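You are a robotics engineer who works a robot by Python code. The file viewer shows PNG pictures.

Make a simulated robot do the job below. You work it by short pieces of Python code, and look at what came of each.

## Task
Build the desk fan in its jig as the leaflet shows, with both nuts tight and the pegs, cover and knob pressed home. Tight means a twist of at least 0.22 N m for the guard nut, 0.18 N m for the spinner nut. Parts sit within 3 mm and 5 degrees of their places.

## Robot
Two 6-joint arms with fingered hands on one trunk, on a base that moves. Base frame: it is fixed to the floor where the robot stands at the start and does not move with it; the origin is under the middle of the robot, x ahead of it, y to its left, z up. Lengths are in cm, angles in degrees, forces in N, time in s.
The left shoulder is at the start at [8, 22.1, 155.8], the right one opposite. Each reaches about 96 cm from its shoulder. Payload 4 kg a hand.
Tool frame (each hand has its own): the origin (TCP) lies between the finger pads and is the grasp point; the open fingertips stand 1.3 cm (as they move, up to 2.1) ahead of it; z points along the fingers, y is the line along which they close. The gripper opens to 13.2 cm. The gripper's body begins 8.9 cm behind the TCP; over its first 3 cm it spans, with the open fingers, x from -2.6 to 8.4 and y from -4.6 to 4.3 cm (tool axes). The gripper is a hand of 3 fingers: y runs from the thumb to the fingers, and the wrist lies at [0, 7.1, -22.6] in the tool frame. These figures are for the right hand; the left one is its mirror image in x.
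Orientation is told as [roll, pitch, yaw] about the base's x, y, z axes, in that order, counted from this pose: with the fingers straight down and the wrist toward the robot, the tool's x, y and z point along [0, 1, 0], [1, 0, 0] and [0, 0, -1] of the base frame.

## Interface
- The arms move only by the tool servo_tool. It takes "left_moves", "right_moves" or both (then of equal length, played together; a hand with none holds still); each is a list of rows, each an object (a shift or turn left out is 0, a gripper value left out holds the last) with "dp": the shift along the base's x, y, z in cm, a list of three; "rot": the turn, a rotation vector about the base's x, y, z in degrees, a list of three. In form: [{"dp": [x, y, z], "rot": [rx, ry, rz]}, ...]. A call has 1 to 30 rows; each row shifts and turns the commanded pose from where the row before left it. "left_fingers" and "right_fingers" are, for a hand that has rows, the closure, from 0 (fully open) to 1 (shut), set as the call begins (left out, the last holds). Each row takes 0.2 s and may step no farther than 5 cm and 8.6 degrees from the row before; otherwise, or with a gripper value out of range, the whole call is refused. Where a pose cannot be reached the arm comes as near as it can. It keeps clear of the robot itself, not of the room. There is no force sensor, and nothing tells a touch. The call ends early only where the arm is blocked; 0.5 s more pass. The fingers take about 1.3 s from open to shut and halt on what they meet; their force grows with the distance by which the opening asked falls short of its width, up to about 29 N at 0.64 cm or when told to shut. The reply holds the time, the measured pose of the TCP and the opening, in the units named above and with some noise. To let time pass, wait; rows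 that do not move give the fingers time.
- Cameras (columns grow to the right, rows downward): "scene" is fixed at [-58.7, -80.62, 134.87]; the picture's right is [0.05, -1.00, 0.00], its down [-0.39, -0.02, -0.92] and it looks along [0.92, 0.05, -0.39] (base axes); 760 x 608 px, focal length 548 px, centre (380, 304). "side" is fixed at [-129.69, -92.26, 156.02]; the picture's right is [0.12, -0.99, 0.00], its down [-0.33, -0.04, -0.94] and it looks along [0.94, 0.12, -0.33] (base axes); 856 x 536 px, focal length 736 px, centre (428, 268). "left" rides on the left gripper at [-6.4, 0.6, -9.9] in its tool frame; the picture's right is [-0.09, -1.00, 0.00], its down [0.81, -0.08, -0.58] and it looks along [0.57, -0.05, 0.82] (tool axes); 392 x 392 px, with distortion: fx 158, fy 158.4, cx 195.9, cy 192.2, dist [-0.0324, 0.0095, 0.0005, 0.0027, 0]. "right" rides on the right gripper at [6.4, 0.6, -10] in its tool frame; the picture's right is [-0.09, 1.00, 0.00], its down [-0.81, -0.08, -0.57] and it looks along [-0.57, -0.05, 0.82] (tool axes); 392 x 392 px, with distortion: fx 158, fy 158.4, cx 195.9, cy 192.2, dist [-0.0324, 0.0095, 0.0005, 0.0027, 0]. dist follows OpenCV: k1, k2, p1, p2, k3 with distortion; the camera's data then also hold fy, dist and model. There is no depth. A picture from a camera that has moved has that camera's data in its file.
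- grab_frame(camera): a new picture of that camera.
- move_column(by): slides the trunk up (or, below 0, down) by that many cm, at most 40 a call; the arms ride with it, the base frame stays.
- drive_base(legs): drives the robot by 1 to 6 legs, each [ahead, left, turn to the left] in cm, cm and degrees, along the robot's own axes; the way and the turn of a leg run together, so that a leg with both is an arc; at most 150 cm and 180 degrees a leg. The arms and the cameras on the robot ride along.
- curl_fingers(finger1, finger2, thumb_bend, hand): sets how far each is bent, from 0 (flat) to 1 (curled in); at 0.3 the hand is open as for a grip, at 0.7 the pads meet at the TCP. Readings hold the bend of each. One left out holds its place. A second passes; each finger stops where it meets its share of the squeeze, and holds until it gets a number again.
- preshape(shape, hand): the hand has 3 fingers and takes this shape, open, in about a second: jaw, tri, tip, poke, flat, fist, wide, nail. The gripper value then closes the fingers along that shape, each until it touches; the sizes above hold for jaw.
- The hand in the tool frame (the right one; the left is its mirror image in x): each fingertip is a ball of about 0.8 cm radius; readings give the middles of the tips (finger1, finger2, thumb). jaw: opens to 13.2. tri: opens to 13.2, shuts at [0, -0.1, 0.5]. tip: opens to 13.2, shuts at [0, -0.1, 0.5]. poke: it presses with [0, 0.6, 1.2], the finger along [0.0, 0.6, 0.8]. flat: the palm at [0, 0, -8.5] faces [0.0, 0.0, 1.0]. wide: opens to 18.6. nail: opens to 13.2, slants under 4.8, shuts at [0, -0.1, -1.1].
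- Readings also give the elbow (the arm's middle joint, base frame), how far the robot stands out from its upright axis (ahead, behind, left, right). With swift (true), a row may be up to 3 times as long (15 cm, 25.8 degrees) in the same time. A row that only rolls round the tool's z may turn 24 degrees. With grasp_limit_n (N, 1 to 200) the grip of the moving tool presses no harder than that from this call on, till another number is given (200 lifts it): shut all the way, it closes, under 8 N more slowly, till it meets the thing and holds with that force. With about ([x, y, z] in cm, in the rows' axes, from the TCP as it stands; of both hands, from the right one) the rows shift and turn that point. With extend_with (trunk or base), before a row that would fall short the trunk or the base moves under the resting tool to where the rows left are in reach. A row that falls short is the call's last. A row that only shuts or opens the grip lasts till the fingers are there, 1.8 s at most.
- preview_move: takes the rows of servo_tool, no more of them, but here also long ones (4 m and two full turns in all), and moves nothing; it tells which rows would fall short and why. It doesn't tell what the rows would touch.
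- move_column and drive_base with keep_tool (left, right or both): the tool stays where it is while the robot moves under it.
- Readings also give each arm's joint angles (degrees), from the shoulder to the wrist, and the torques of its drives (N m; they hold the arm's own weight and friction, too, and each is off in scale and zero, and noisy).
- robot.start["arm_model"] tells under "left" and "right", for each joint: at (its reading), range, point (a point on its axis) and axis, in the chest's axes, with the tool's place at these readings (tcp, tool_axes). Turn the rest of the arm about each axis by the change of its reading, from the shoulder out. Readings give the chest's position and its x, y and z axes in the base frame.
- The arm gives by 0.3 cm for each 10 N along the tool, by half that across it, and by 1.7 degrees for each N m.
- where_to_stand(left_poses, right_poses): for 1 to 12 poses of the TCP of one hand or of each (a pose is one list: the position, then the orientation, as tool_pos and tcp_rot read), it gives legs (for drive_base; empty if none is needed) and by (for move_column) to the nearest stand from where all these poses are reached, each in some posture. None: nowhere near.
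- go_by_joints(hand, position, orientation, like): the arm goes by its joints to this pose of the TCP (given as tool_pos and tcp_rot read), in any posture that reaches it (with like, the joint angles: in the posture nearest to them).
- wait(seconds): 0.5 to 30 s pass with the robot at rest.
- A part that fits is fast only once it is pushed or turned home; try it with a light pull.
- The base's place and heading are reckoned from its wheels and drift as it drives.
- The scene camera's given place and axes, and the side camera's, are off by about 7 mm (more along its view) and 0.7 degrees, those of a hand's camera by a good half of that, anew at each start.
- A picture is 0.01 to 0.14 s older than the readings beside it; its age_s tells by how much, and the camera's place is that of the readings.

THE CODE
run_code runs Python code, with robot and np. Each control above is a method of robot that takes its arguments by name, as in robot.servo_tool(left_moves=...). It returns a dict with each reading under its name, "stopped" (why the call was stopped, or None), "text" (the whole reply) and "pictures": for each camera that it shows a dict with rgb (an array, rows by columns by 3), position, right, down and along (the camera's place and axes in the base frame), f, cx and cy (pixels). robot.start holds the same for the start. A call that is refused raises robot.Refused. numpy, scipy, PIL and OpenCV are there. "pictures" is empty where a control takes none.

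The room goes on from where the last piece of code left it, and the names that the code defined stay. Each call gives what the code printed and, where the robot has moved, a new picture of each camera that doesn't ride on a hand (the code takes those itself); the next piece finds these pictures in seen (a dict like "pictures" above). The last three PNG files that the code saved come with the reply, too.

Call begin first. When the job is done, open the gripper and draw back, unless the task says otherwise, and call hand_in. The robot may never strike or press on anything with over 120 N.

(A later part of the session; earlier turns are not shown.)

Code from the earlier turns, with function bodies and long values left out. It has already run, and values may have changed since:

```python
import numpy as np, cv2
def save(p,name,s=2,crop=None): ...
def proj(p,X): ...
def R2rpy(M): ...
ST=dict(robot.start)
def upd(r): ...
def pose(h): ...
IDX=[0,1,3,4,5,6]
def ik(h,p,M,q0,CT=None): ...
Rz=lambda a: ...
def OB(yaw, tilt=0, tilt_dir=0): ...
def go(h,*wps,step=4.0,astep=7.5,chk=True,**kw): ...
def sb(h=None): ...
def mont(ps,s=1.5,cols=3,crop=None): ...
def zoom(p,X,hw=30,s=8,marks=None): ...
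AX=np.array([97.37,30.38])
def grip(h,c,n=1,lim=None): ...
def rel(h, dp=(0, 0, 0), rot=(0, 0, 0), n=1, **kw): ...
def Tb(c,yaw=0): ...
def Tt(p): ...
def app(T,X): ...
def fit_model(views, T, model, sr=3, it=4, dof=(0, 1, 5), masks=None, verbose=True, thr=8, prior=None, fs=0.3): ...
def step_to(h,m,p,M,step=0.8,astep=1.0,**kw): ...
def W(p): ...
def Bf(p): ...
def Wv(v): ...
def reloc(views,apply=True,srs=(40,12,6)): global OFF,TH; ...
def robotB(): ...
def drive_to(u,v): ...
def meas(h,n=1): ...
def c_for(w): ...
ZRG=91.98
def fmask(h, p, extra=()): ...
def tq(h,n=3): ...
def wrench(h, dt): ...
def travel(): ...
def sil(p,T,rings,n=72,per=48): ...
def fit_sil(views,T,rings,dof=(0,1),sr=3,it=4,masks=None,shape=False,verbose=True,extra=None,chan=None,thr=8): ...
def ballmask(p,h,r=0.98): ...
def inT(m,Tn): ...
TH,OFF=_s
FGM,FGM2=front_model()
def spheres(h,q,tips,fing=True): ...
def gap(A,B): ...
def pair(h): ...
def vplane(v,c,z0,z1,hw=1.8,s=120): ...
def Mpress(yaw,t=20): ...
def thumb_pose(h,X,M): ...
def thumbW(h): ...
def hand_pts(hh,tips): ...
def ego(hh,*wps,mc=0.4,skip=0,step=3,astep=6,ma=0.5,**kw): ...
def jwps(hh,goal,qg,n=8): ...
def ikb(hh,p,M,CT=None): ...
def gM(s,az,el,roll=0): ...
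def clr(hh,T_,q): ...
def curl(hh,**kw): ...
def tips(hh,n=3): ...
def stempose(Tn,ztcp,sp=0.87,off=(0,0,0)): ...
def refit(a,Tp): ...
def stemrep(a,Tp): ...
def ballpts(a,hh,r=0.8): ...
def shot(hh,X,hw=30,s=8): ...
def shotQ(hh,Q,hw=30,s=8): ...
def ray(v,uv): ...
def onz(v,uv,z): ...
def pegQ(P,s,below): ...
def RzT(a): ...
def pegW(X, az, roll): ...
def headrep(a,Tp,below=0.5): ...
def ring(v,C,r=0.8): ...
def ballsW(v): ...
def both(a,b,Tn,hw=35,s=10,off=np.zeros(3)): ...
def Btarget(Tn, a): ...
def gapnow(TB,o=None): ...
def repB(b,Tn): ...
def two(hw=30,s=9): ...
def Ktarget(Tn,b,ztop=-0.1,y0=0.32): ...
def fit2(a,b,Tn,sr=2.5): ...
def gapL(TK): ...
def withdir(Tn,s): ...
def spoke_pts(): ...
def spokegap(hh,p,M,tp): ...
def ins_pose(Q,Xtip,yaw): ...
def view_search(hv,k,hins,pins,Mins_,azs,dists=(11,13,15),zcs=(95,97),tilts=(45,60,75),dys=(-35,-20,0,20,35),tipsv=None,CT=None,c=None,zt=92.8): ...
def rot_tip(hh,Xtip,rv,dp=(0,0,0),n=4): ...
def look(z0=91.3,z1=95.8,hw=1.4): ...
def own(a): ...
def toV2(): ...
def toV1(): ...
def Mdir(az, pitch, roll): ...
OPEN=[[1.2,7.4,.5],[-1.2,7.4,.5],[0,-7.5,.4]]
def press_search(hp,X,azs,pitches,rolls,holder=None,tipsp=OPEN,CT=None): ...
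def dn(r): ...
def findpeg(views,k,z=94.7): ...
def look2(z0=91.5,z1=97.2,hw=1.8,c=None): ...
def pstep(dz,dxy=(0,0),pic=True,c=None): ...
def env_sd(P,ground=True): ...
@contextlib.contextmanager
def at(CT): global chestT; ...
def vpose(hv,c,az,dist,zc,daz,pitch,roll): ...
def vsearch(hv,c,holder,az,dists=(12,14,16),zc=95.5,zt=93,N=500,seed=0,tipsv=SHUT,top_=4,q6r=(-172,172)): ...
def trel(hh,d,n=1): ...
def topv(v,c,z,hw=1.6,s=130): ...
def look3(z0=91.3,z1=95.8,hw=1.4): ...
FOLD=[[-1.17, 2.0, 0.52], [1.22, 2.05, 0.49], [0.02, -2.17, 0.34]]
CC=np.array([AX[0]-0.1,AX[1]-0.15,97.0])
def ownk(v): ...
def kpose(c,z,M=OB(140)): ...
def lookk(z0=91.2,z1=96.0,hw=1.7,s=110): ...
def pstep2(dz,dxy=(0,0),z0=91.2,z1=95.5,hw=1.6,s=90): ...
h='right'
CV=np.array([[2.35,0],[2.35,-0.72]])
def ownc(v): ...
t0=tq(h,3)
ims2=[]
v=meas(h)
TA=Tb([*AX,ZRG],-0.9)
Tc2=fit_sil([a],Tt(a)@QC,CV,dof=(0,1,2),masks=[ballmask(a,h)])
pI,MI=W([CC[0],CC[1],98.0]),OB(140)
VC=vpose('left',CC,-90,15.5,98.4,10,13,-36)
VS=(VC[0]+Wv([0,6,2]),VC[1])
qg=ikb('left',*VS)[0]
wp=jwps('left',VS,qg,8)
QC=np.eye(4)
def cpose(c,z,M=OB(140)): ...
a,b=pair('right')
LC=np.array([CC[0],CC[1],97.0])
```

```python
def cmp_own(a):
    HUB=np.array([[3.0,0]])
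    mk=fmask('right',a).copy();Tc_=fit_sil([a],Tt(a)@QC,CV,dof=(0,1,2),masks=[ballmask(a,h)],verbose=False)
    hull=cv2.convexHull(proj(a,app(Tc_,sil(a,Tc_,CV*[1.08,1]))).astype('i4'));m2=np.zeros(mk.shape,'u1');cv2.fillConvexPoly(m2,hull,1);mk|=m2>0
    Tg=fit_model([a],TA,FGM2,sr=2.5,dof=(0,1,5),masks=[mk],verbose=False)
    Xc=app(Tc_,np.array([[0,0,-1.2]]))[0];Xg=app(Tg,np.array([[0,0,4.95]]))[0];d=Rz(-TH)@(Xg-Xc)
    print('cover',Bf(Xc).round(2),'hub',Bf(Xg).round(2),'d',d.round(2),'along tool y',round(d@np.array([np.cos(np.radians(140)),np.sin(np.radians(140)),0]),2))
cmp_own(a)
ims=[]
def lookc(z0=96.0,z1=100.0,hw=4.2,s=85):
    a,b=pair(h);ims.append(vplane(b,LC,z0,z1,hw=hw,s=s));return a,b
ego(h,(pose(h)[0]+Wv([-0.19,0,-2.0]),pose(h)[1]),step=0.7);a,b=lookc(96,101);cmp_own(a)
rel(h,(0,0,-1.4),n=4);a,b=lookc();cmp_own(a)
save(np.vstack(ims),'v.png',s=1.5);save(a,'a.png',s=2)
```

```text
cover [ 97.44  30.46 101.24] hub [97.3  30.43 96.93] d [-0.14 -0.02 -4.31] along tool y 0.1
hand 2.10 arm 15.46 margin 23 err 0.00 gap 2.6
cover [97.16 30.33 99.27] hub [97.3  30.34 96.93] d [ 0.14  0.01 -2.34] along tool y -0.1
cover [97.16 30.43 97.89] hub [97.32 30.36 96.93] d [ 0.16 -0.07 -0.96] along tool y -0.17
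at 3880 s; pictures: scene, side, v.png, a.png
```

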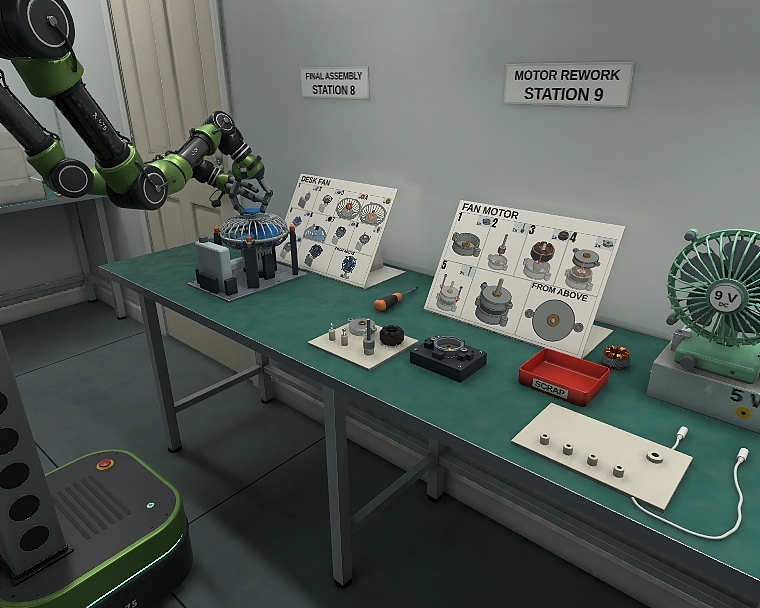

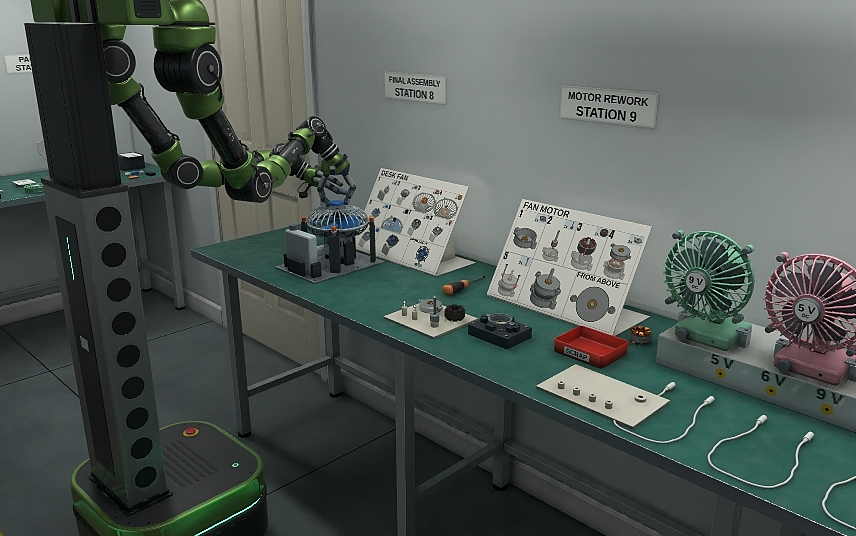

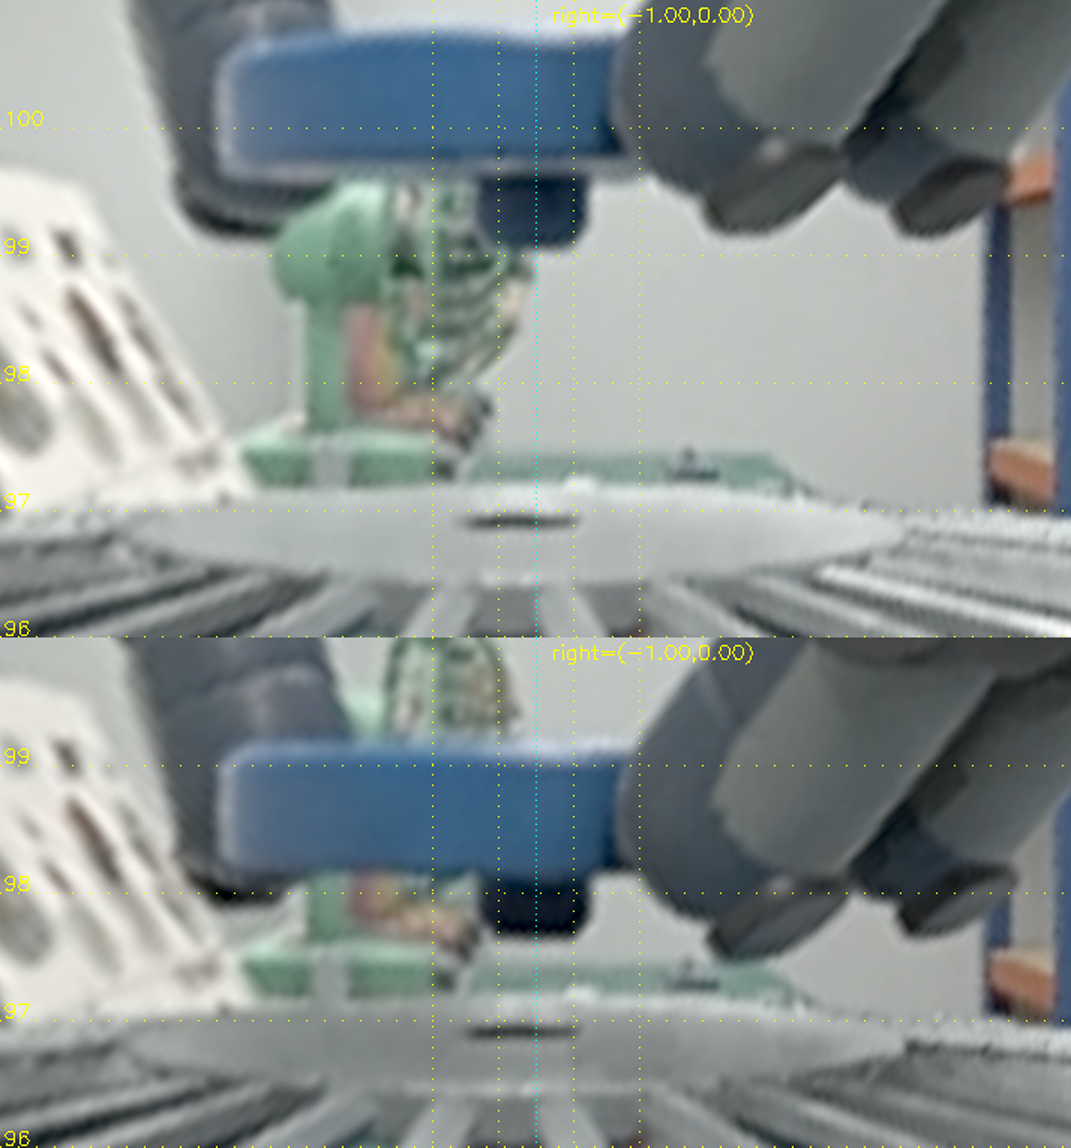

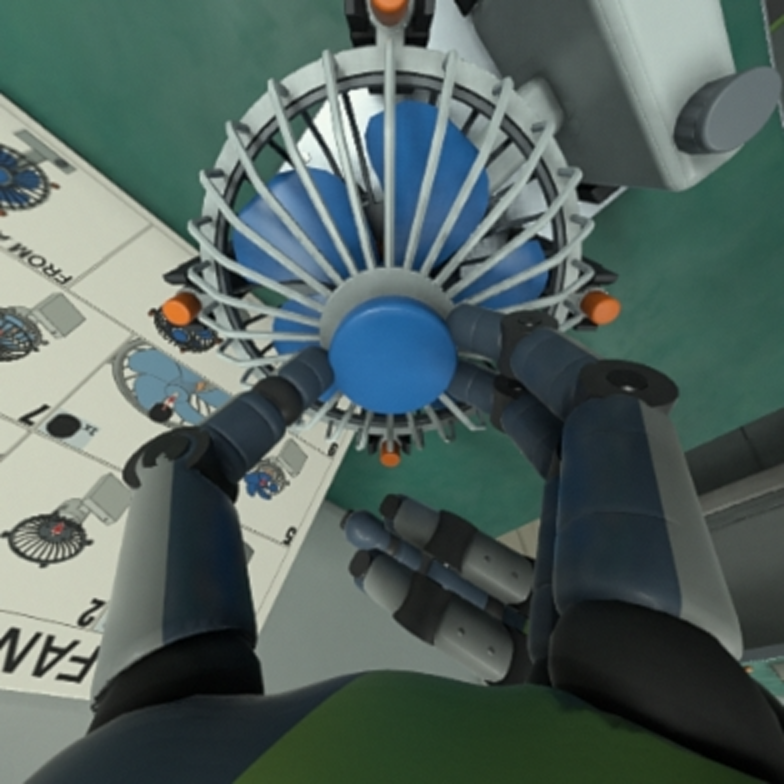

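```python
ims=[]
rel(h,(0.10,-0.09,-0.5),n=4);a,b=lookc(96.2,99.2);cmp_own(a);t0=tq(h,3)
for dz in (-0.15,-0.12):
    rel(h,(0,0,dz),n=2);a,b=lookc(96.2,99.2);cmp_own(a);w_=wrench(h,tq(h,2)-t0);print(w_)
    if w_[2]>1.5: break
save(np.vstack(ims),'v.png',s=1.5)
```

```text
cover [97.27 30.31 97.43] hub [97.3  30.39 96.93] d [ 0.03  0.07 -0.5 ] along tool y 0.03
cover [97.17 30.46 97.24] hub [97.25 30.46 96.93] d [ 0.08 -0.   -0.31] along tool y -0.06
[ 0.32 -0.33 -0.6   0.02]
cover [97.24 30.41 97.15] hub [97.3  30.38 96.93] d [ 0.06 -0.03 -0.22] along tool y -0.07
[ 0.06  0.03  0.13 -0.03]
at 3888 s; pictures: scene, side, v.png
```

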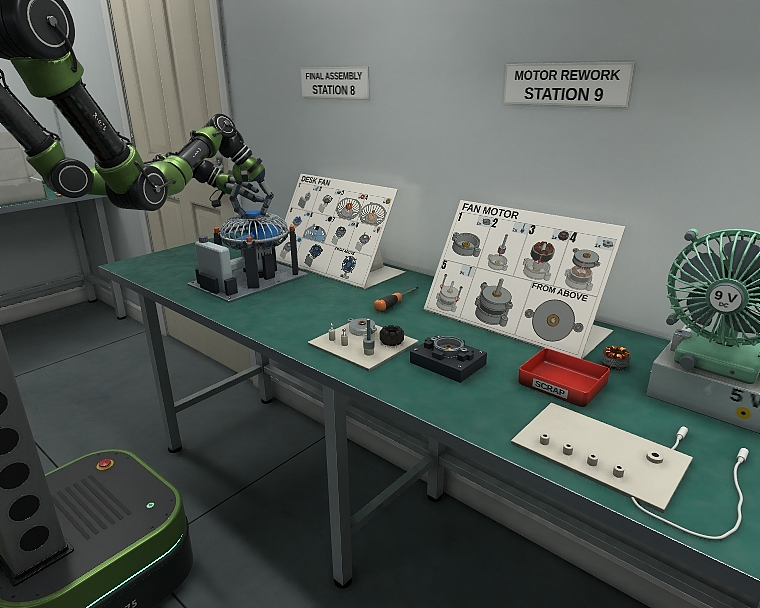

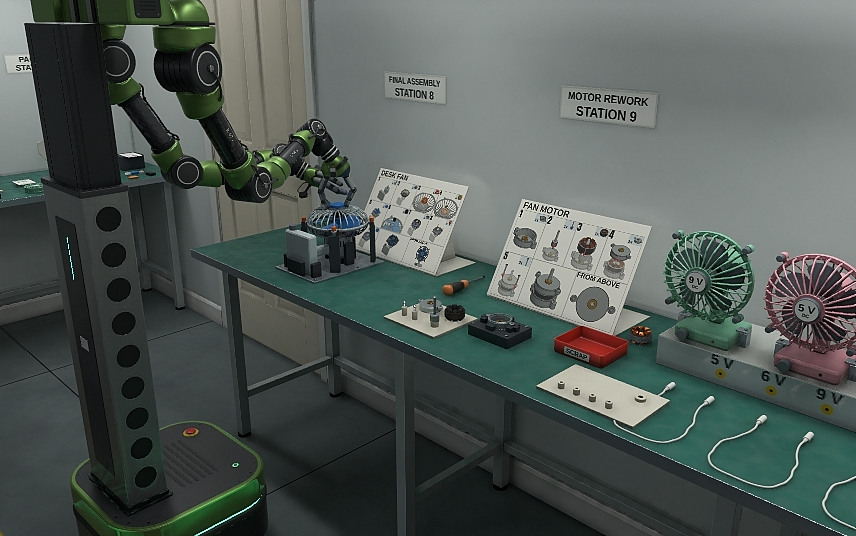

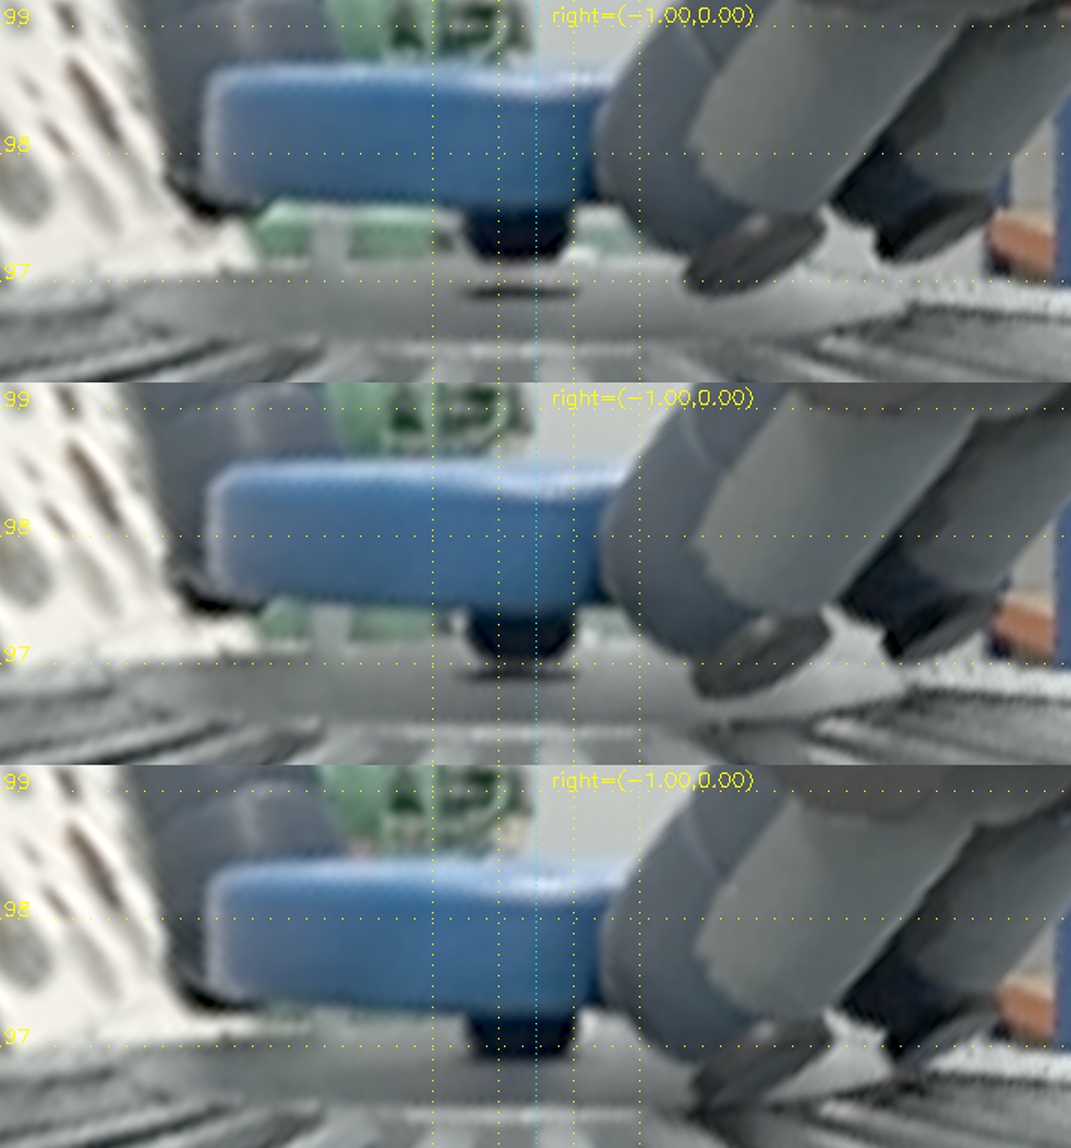

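```python
ims=[];ims2=[]
for d in ((0.0,-0.03,-0.1),(0,0,-0.1),(0,0,-0.1)):
    rel(h,d,n=2);a,b=lookc(96.2,99.2);cmp_own(a);w_=wrench(h,tq(h,3)-t0);print(w_,ST['right_fingertips']);ownc(a)
    if w_[2]>1.3: break
save(np.vstack(ims),'v.png',s=1.5);save(np.hstack(ims2),'o.png',s=1)
```

```text
cover [97.28 30.32 97.09] hub [97.33 30.33 96.93] d [ 0.05  0.01 -0.16] along tool y -0.03
[-0.15  0.01  0.42 -0.01] [[1.21, 2.91, 0.51], [-1.22, 2.81, 0.52], [0.06, -2.96, 0.37]]
cover [97.28 30.31 97.08] hub [97.33 30.32 96.93] d [ 0.06  0.01 -0.15] along tool y -0.03
[-0.41  0.59  1.63 -0.03] [[1.21, 2.91, 0.51], [-1.22, 2.81, 0.52], [0.06, -2.96, 0.37]]
at 3893 s; pictures: scene, side, v.png, o.png
```

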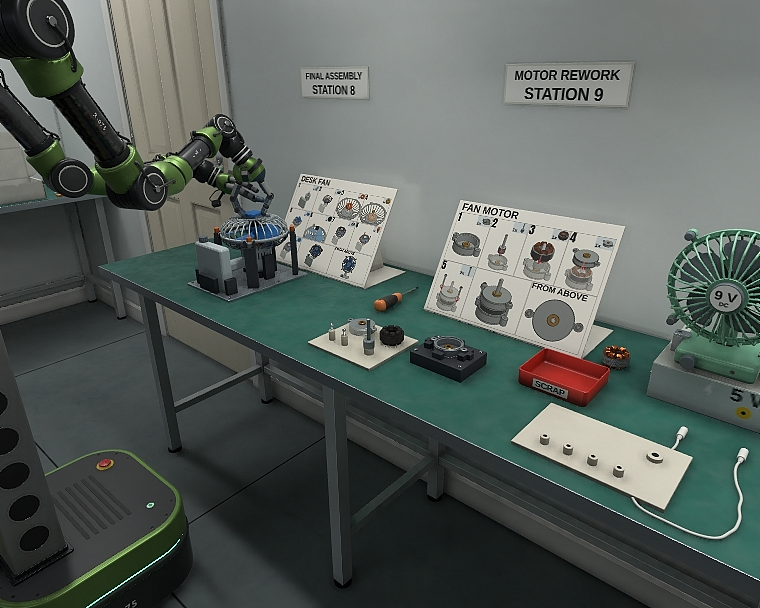

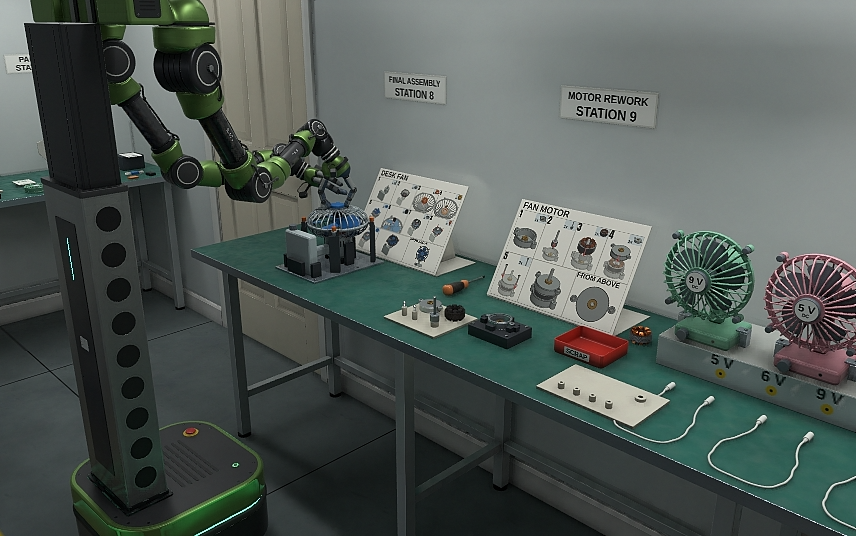

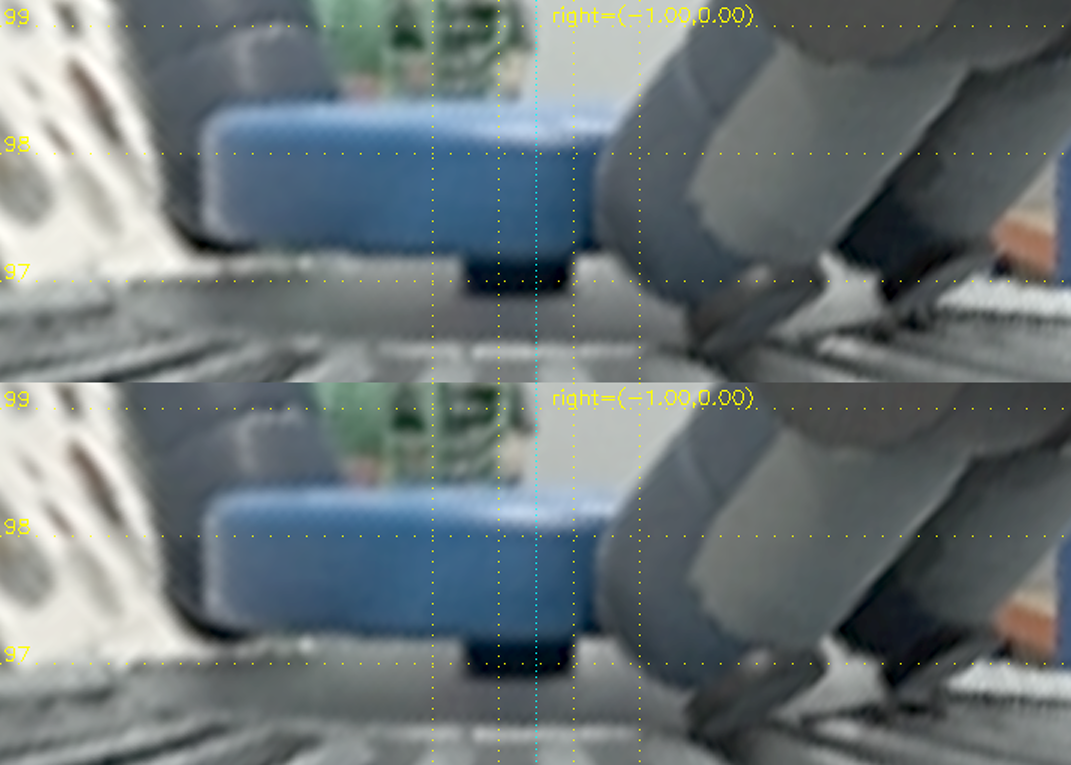

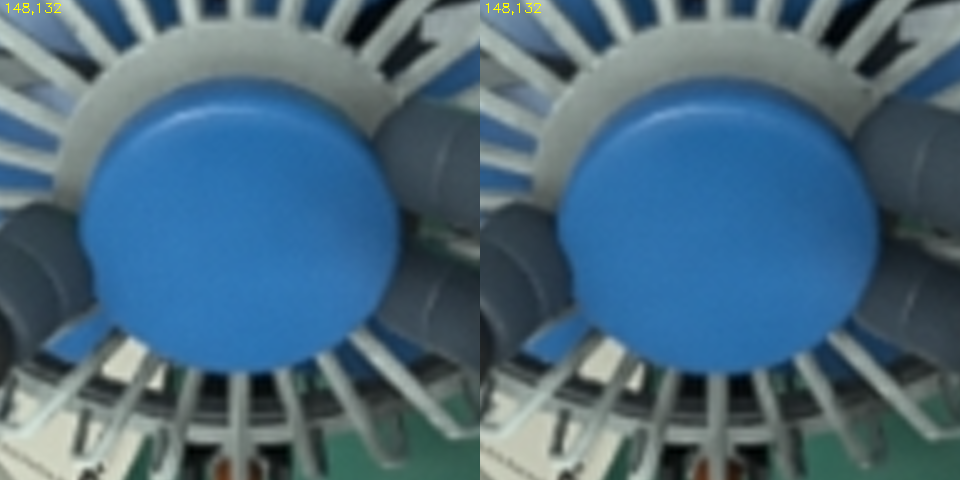

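```python
ims=[];ims2=[]
rel(h,(0,0,0.07),n=1)
grip(h,c_for(4.75),n=3);a,b=lookc(96.2,99.2);ownc(a);print(ST['right_fingertips'],ST['right_opening'])
save(np.vstack(ims),'v.png',s=1.5);save(np.hstack(ims2),'o.png',s=1)
```

```text
[[1.18, 3.13, 0.57], [-1.16, 3.29, 0.43], [-0.04, -3.27, 0.36]] 4.73
at 3895 s; pictures: scene, side, v.png, o.png
```

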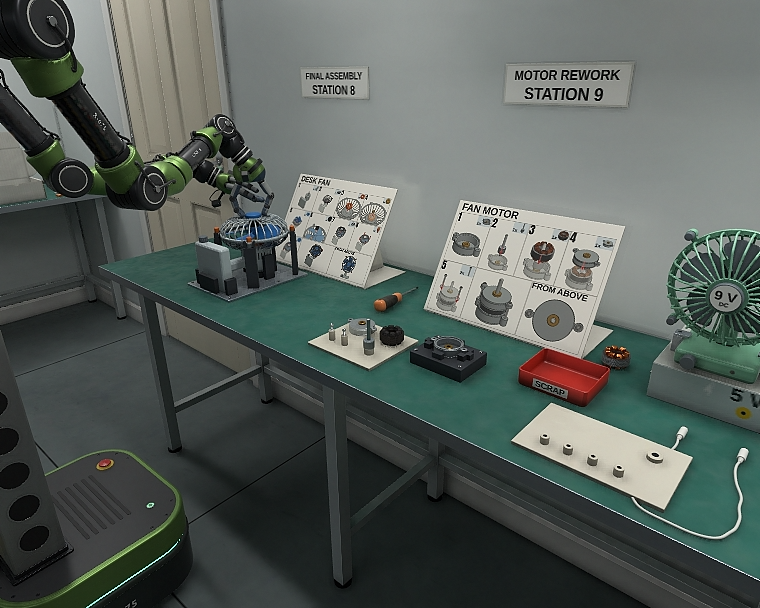

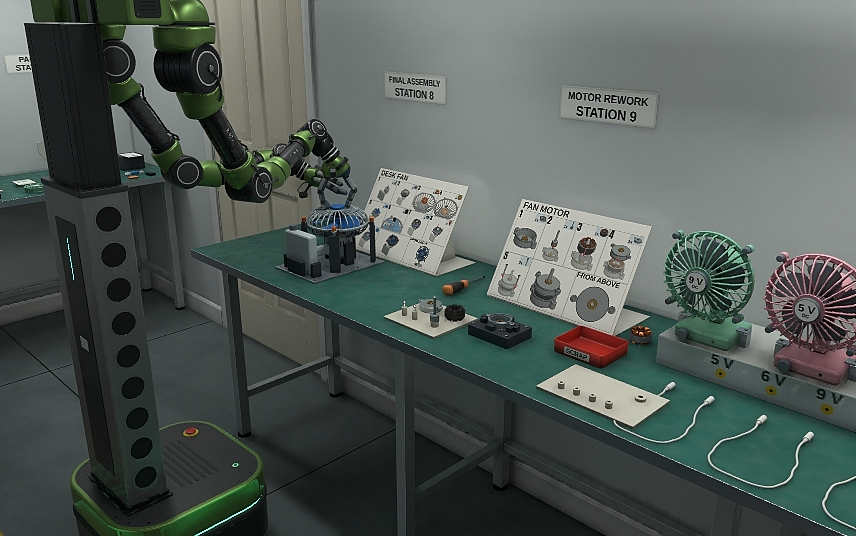

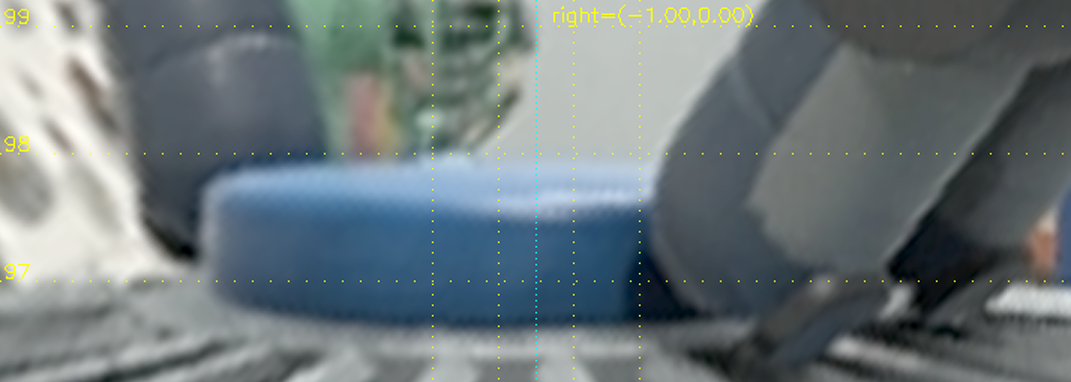

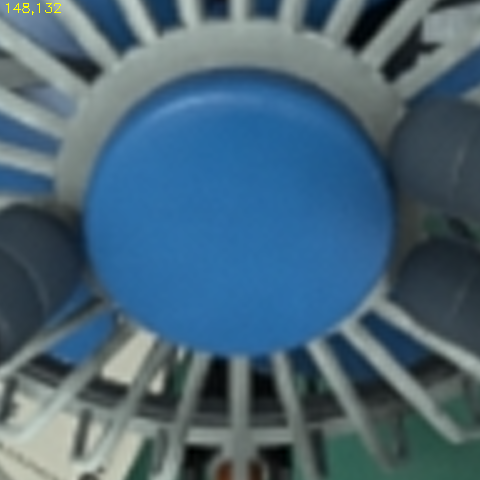

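```python
rel(h,(0,0,1.0),n=3);rel(h,(0,0,3.0),n=3)
ims=[];a,b=lookc(96.2,99.2)
Tc=fit_sil([a],Tb([97.33,30.33,97.72]),CV,dof=(0,1),masks=[ballmask(a,h)]);PC=Bf(Tc[:3,3]);print(PC)
save(np.vstack(ims),'v.png',s=1.5);save(zoom(a,Tc[:3,3],hw=50,s=6),'a.png',s=1)
Sl=spheres('left',ST['left_joint angles'],ST['left_fingertips'])
for yw in range(120,200,15):
    M=Mpress(yw);p=W([PC[0],PC[1],98.5])-M@np.array(OPEN[2]);q,e,mg=ik('right',p,M,ST['right_joint angles'])
    Sx=hand_pts('right',OPEN);ce=(env_sd((p+Sx[:,:3]@M.T-OFF)@Rz(TH))-Sx[:,3])
    print(yw,q[IDX].round(0),round(e,2),round(mg),'gap',round(gap(Sl,spheres('right',q,OPEN)),1),'spoke',round(spokegap('right',p,M,OPEN),2),'env',ce[3:].min().round(2))
```

```text
sil (array([97.35, 30.3 , 97.72]), array([0., 0., 0.]))  n 44 med 0.17
[97.354 30.297 97.72 ]
120 [ -20.   32.   83.  -21. -110. -108.] 0.0 5 gap 3.3 spoke 2.42 env 3.77
135 [ -19.   30.   87.  -19. -106. -122.] 0.0 9 gap 3.3 spoke 2.42 env 3.77
150 [ -18.   28.   90.  -15. -103. -137.] 0.0 12 gap 3.1 spoke 2.42 env 3.77
165 [ -17.   26.   92.  -11. -101. -151.] 0.0 14 gap 3.0 spoke 2.42 env 3.77
180 [ -15.   25.   93.   -5. -100. -166.] 0.0 6 gap 2.8 spoke 2.42 env 3.77
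195 [ -14.   25.   94.    0.  -99. -181.] 0.0 -9 gap 2.6 spoke 2.42 env 3.77
at 3898 s; pictures: scene, side, v.png, a.png
```

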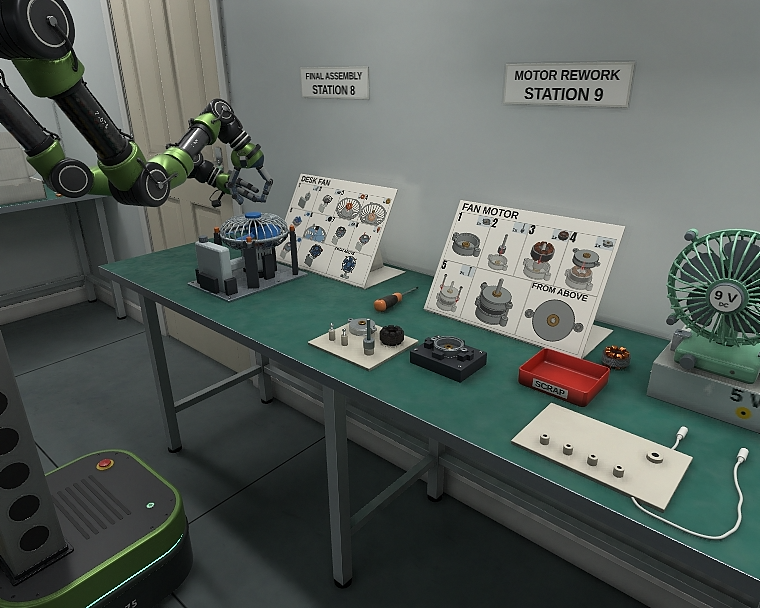

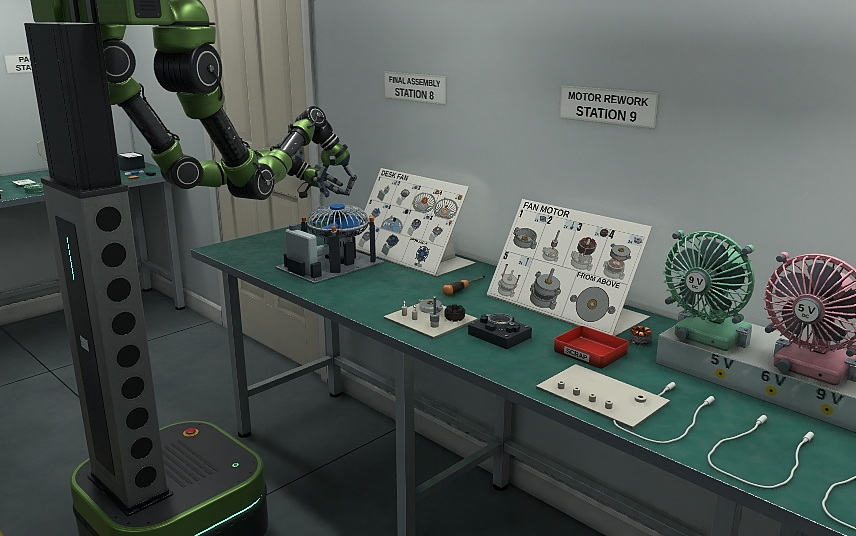

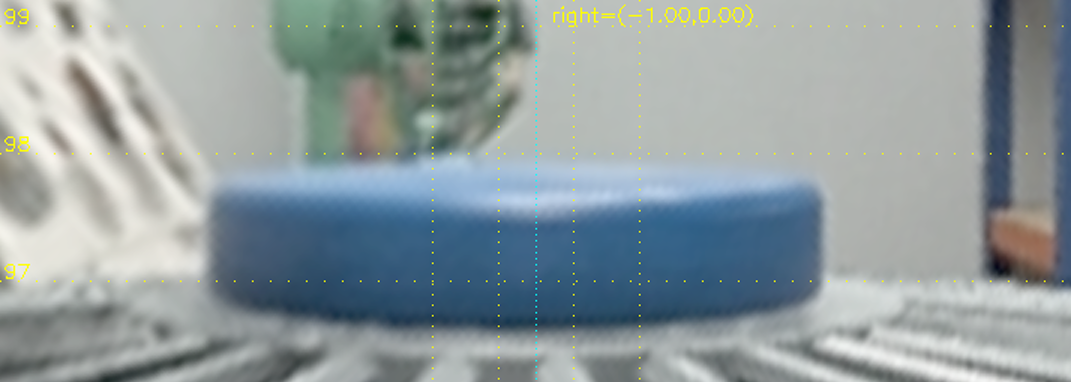

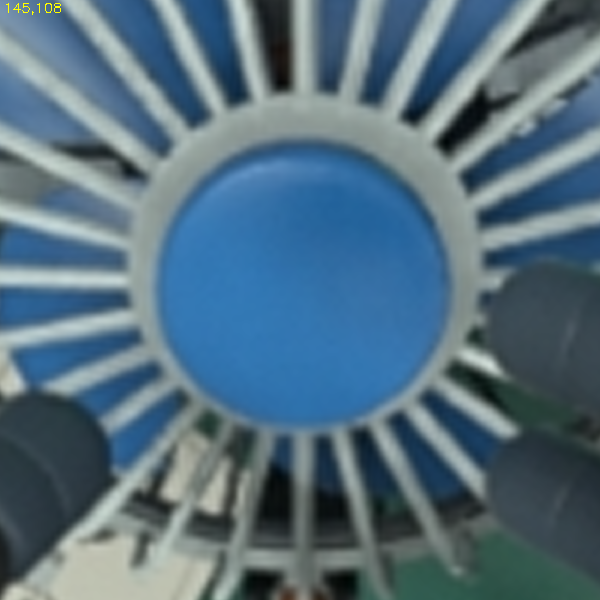

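```python
ego(h,(W([91.5,29.5,104.5]),OB(155)),step=1.5,astep=4)
grip(h,0.0,n=1,lim=200);MP=Mpress(165)
ego(h,thumb_pose(h,W([PC[0]-0.15,PC[1],101.5]),MP),step=1.5,astep=4)
ego(h,thumb_pose(h,W([PC[0]-0.15,PC[1]-0.1,99.2]),MP),step=1.0,astep=4,skip=3)
ims=[];a,b=lookk(96.2,101,3.0,80);print(Bf(thumbW(h)))
n_=ims[-1].shape[0]//2;save(np.hstack([ims[-1][:n_],ims[-1][n_:]]),'v.png',s=1)
```

```text
hand 4.53 arm 18.01 margin 20 err 0.00 gap 4.8
hand 3.68 arm 18.60 margin 10 err 0.00 gap 3.6
hand 4.46 arm 17.00 margin 13 err 0.00 gap 3.2
[97.262 30.235 99.218]
at 3904 s; pictures: scene, side, v.png
```

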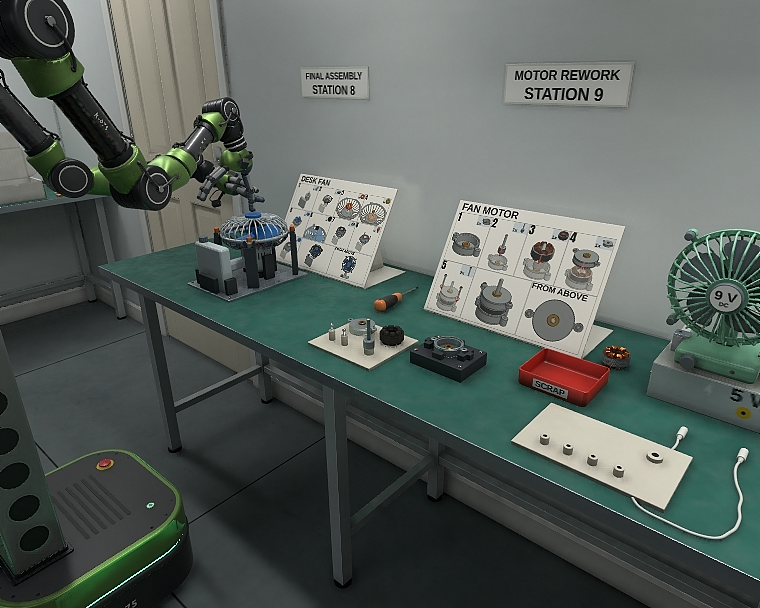

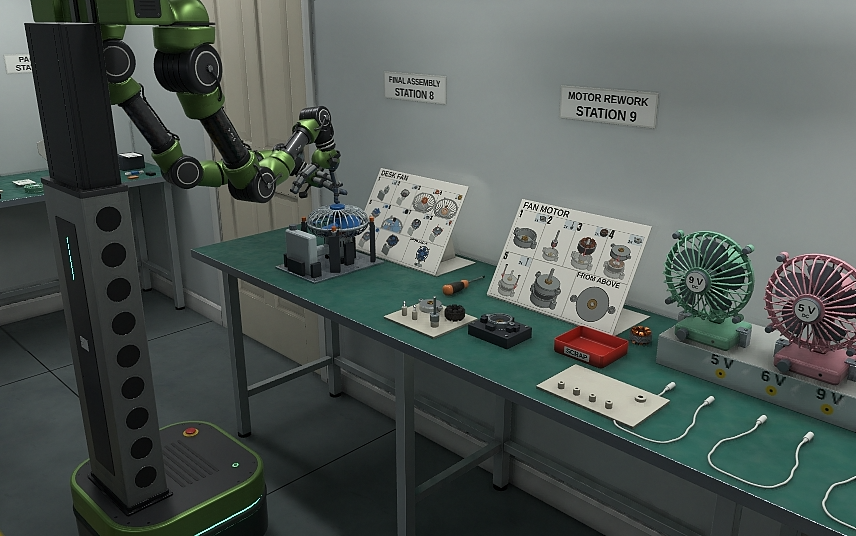

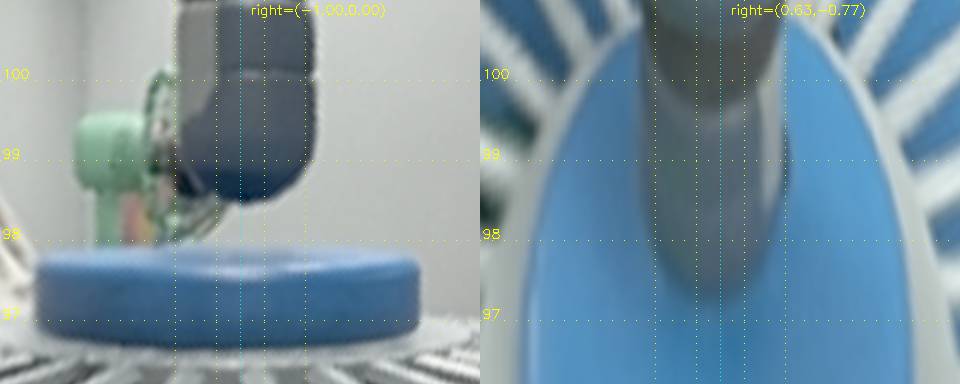

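```python
ims=[]
rel(h,(0.08,0.03,-0.45),n=3);t0=tq(h,3)
for i in range(12):
    w_=pstep2(-0.25,(-0.05,0.015) if i>0 else (0,0),96.2,99.6,3.0,60)
    if w_[2]>23: break
ims=[ims[0],ims[len(ims)//2],ims[-1]]
rel(h,(0.3,0,1.6),n=4);rel(h,(0,0,2.5),n=3);b=meas('left');ims.append(vplane(b,LC,96.2,99.6,hw=3.0,s=60))
save(np.hstack(ims),'v.png',s=1)
```

```text
[ 0.42 -0.03  1.83  0.06] [97.34 30.36 98.59]
[ 0.03 -0.61  6.01 -0.06] [97.35 30.37 98.5 ]
[-0.08 -1.24  8.86 -0.14] [97.28 30.18 98.47]
[ 0.15 -0.84 11.82 -0.13] [97.25 30.16 98.55]
[-0.1  -0.99 15.73 -0.04] [97.34 30.18 98.49]
[-1.05 -2.13 21.11 -0.17] [97.15 30.38 98.52]
[-0.75 -1.4  24.03 -0.11] [97.31 30.34 98.47]
at 3922 s; pictures: scene, side, v.png
```

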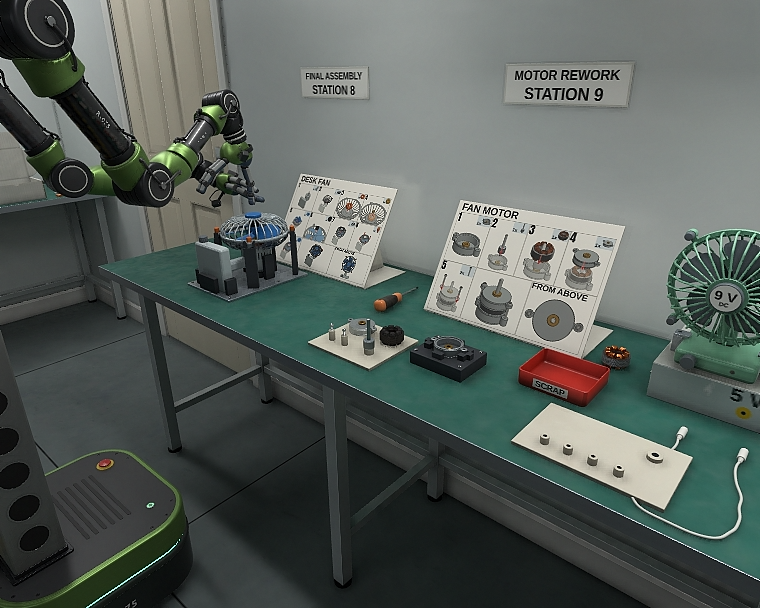

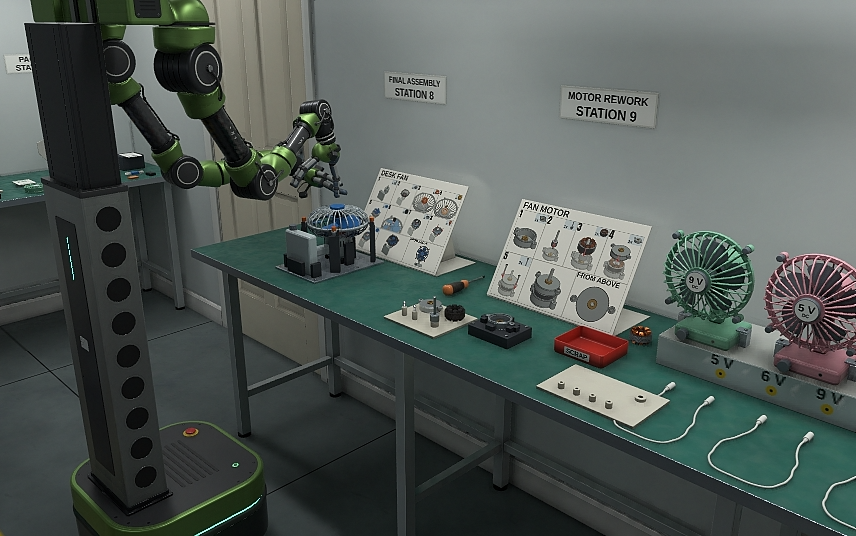

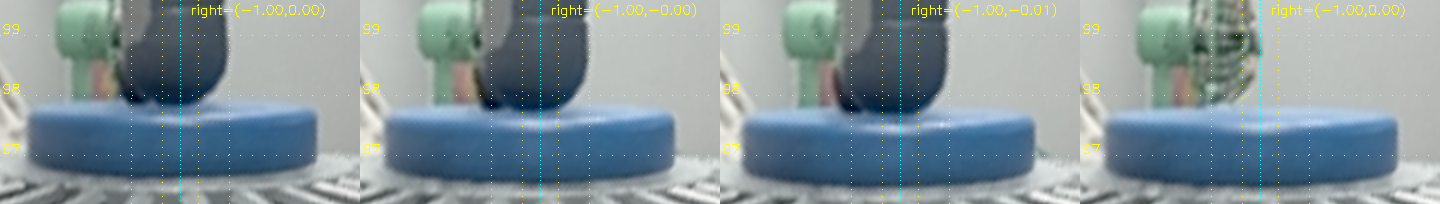

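```python
ims=[];a,b=lookc(96.2,99.2)
save(np.vstack(ims),'v.png',s=1.5)
```

```text
at 3922 s; pictures: scene, side, v.png
```

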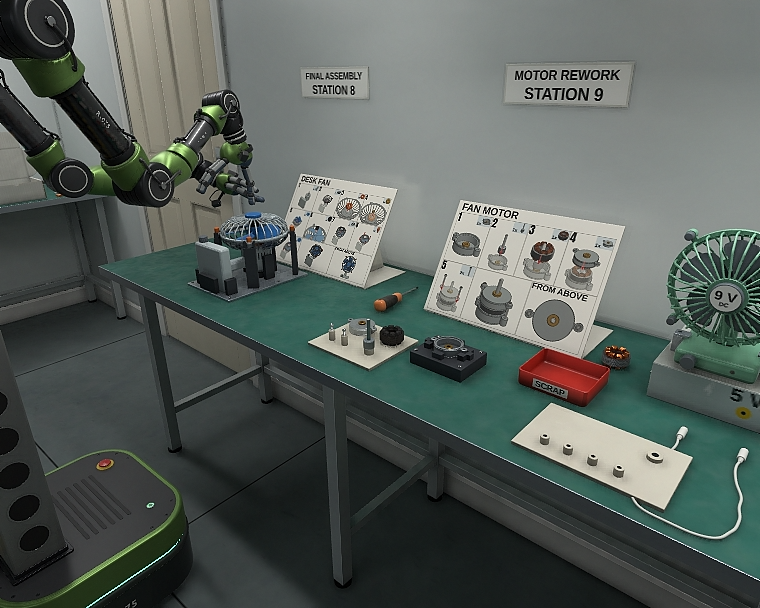

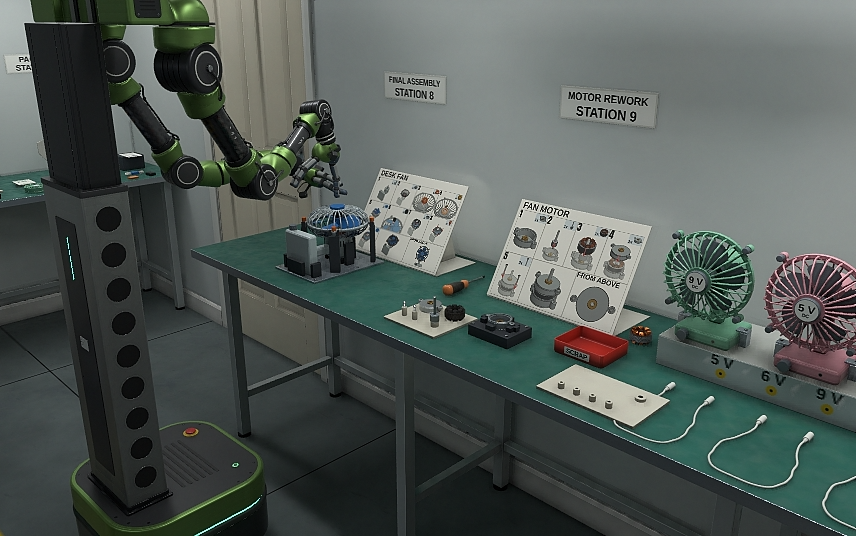

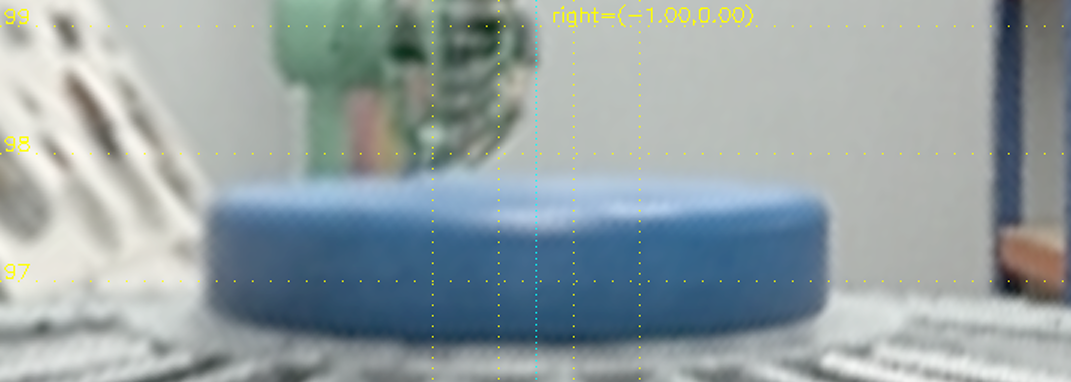

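```python
ego(h,(W([92,29.5,105]),OB(155)),step=1.5,astep=4,skip=3)
grip(h,c_for(5.4),n=1,lim=200);M=OB(140)
ego(h,cpose(PC,100.5),step=1.5,astep=4)
v=meas(h);Tc=fit_sil([v],Tb([PC[0],PC[1],97.75]),CV,dof=(0,1),masks=[ballmask(v,h)]);print(inT(v,Tc)[:3,3].round(2))
t0=tq(h,3)
step_to(h,v,Tc[:3,3]-M@np.array([-0.04,0.22,0.85]),M,step=0.5);ims=[];a,b=lookc(96.2,99.2);print(Bf(a['tp']),wrench(h,tq(h,2)-t0))
Tc=fit_sil([a],Tc,CV,dof=(0,1),masks=[ballmask(a,h)]);print(inT(a,Tc)[:3,3].round(2))
save(np.vstack(ims),'v.png',s=1.5)
```

```text
hand 7.62 arm 18.74 margin 16 err 0.00 gap 5.1
hand 2.02 arm 15.50 margin 22 err 0.00 gap 2.6
sil (array([97.24, 30.39, 97.75]), array([0., 0., 0.]))  n 47 med 0.12
[-0.02  0.21  2.47]
[97.561 30.206 98.677] [ 0.16 -0.34 -0.09  0.06]
sil (array([97.38, 30.37, 97.75]), array([0., 0., 0.]))  n 48 med 0.21
[-0.    0.24  0.93]
at 3932 s; pictures: scene, side, v.png
```

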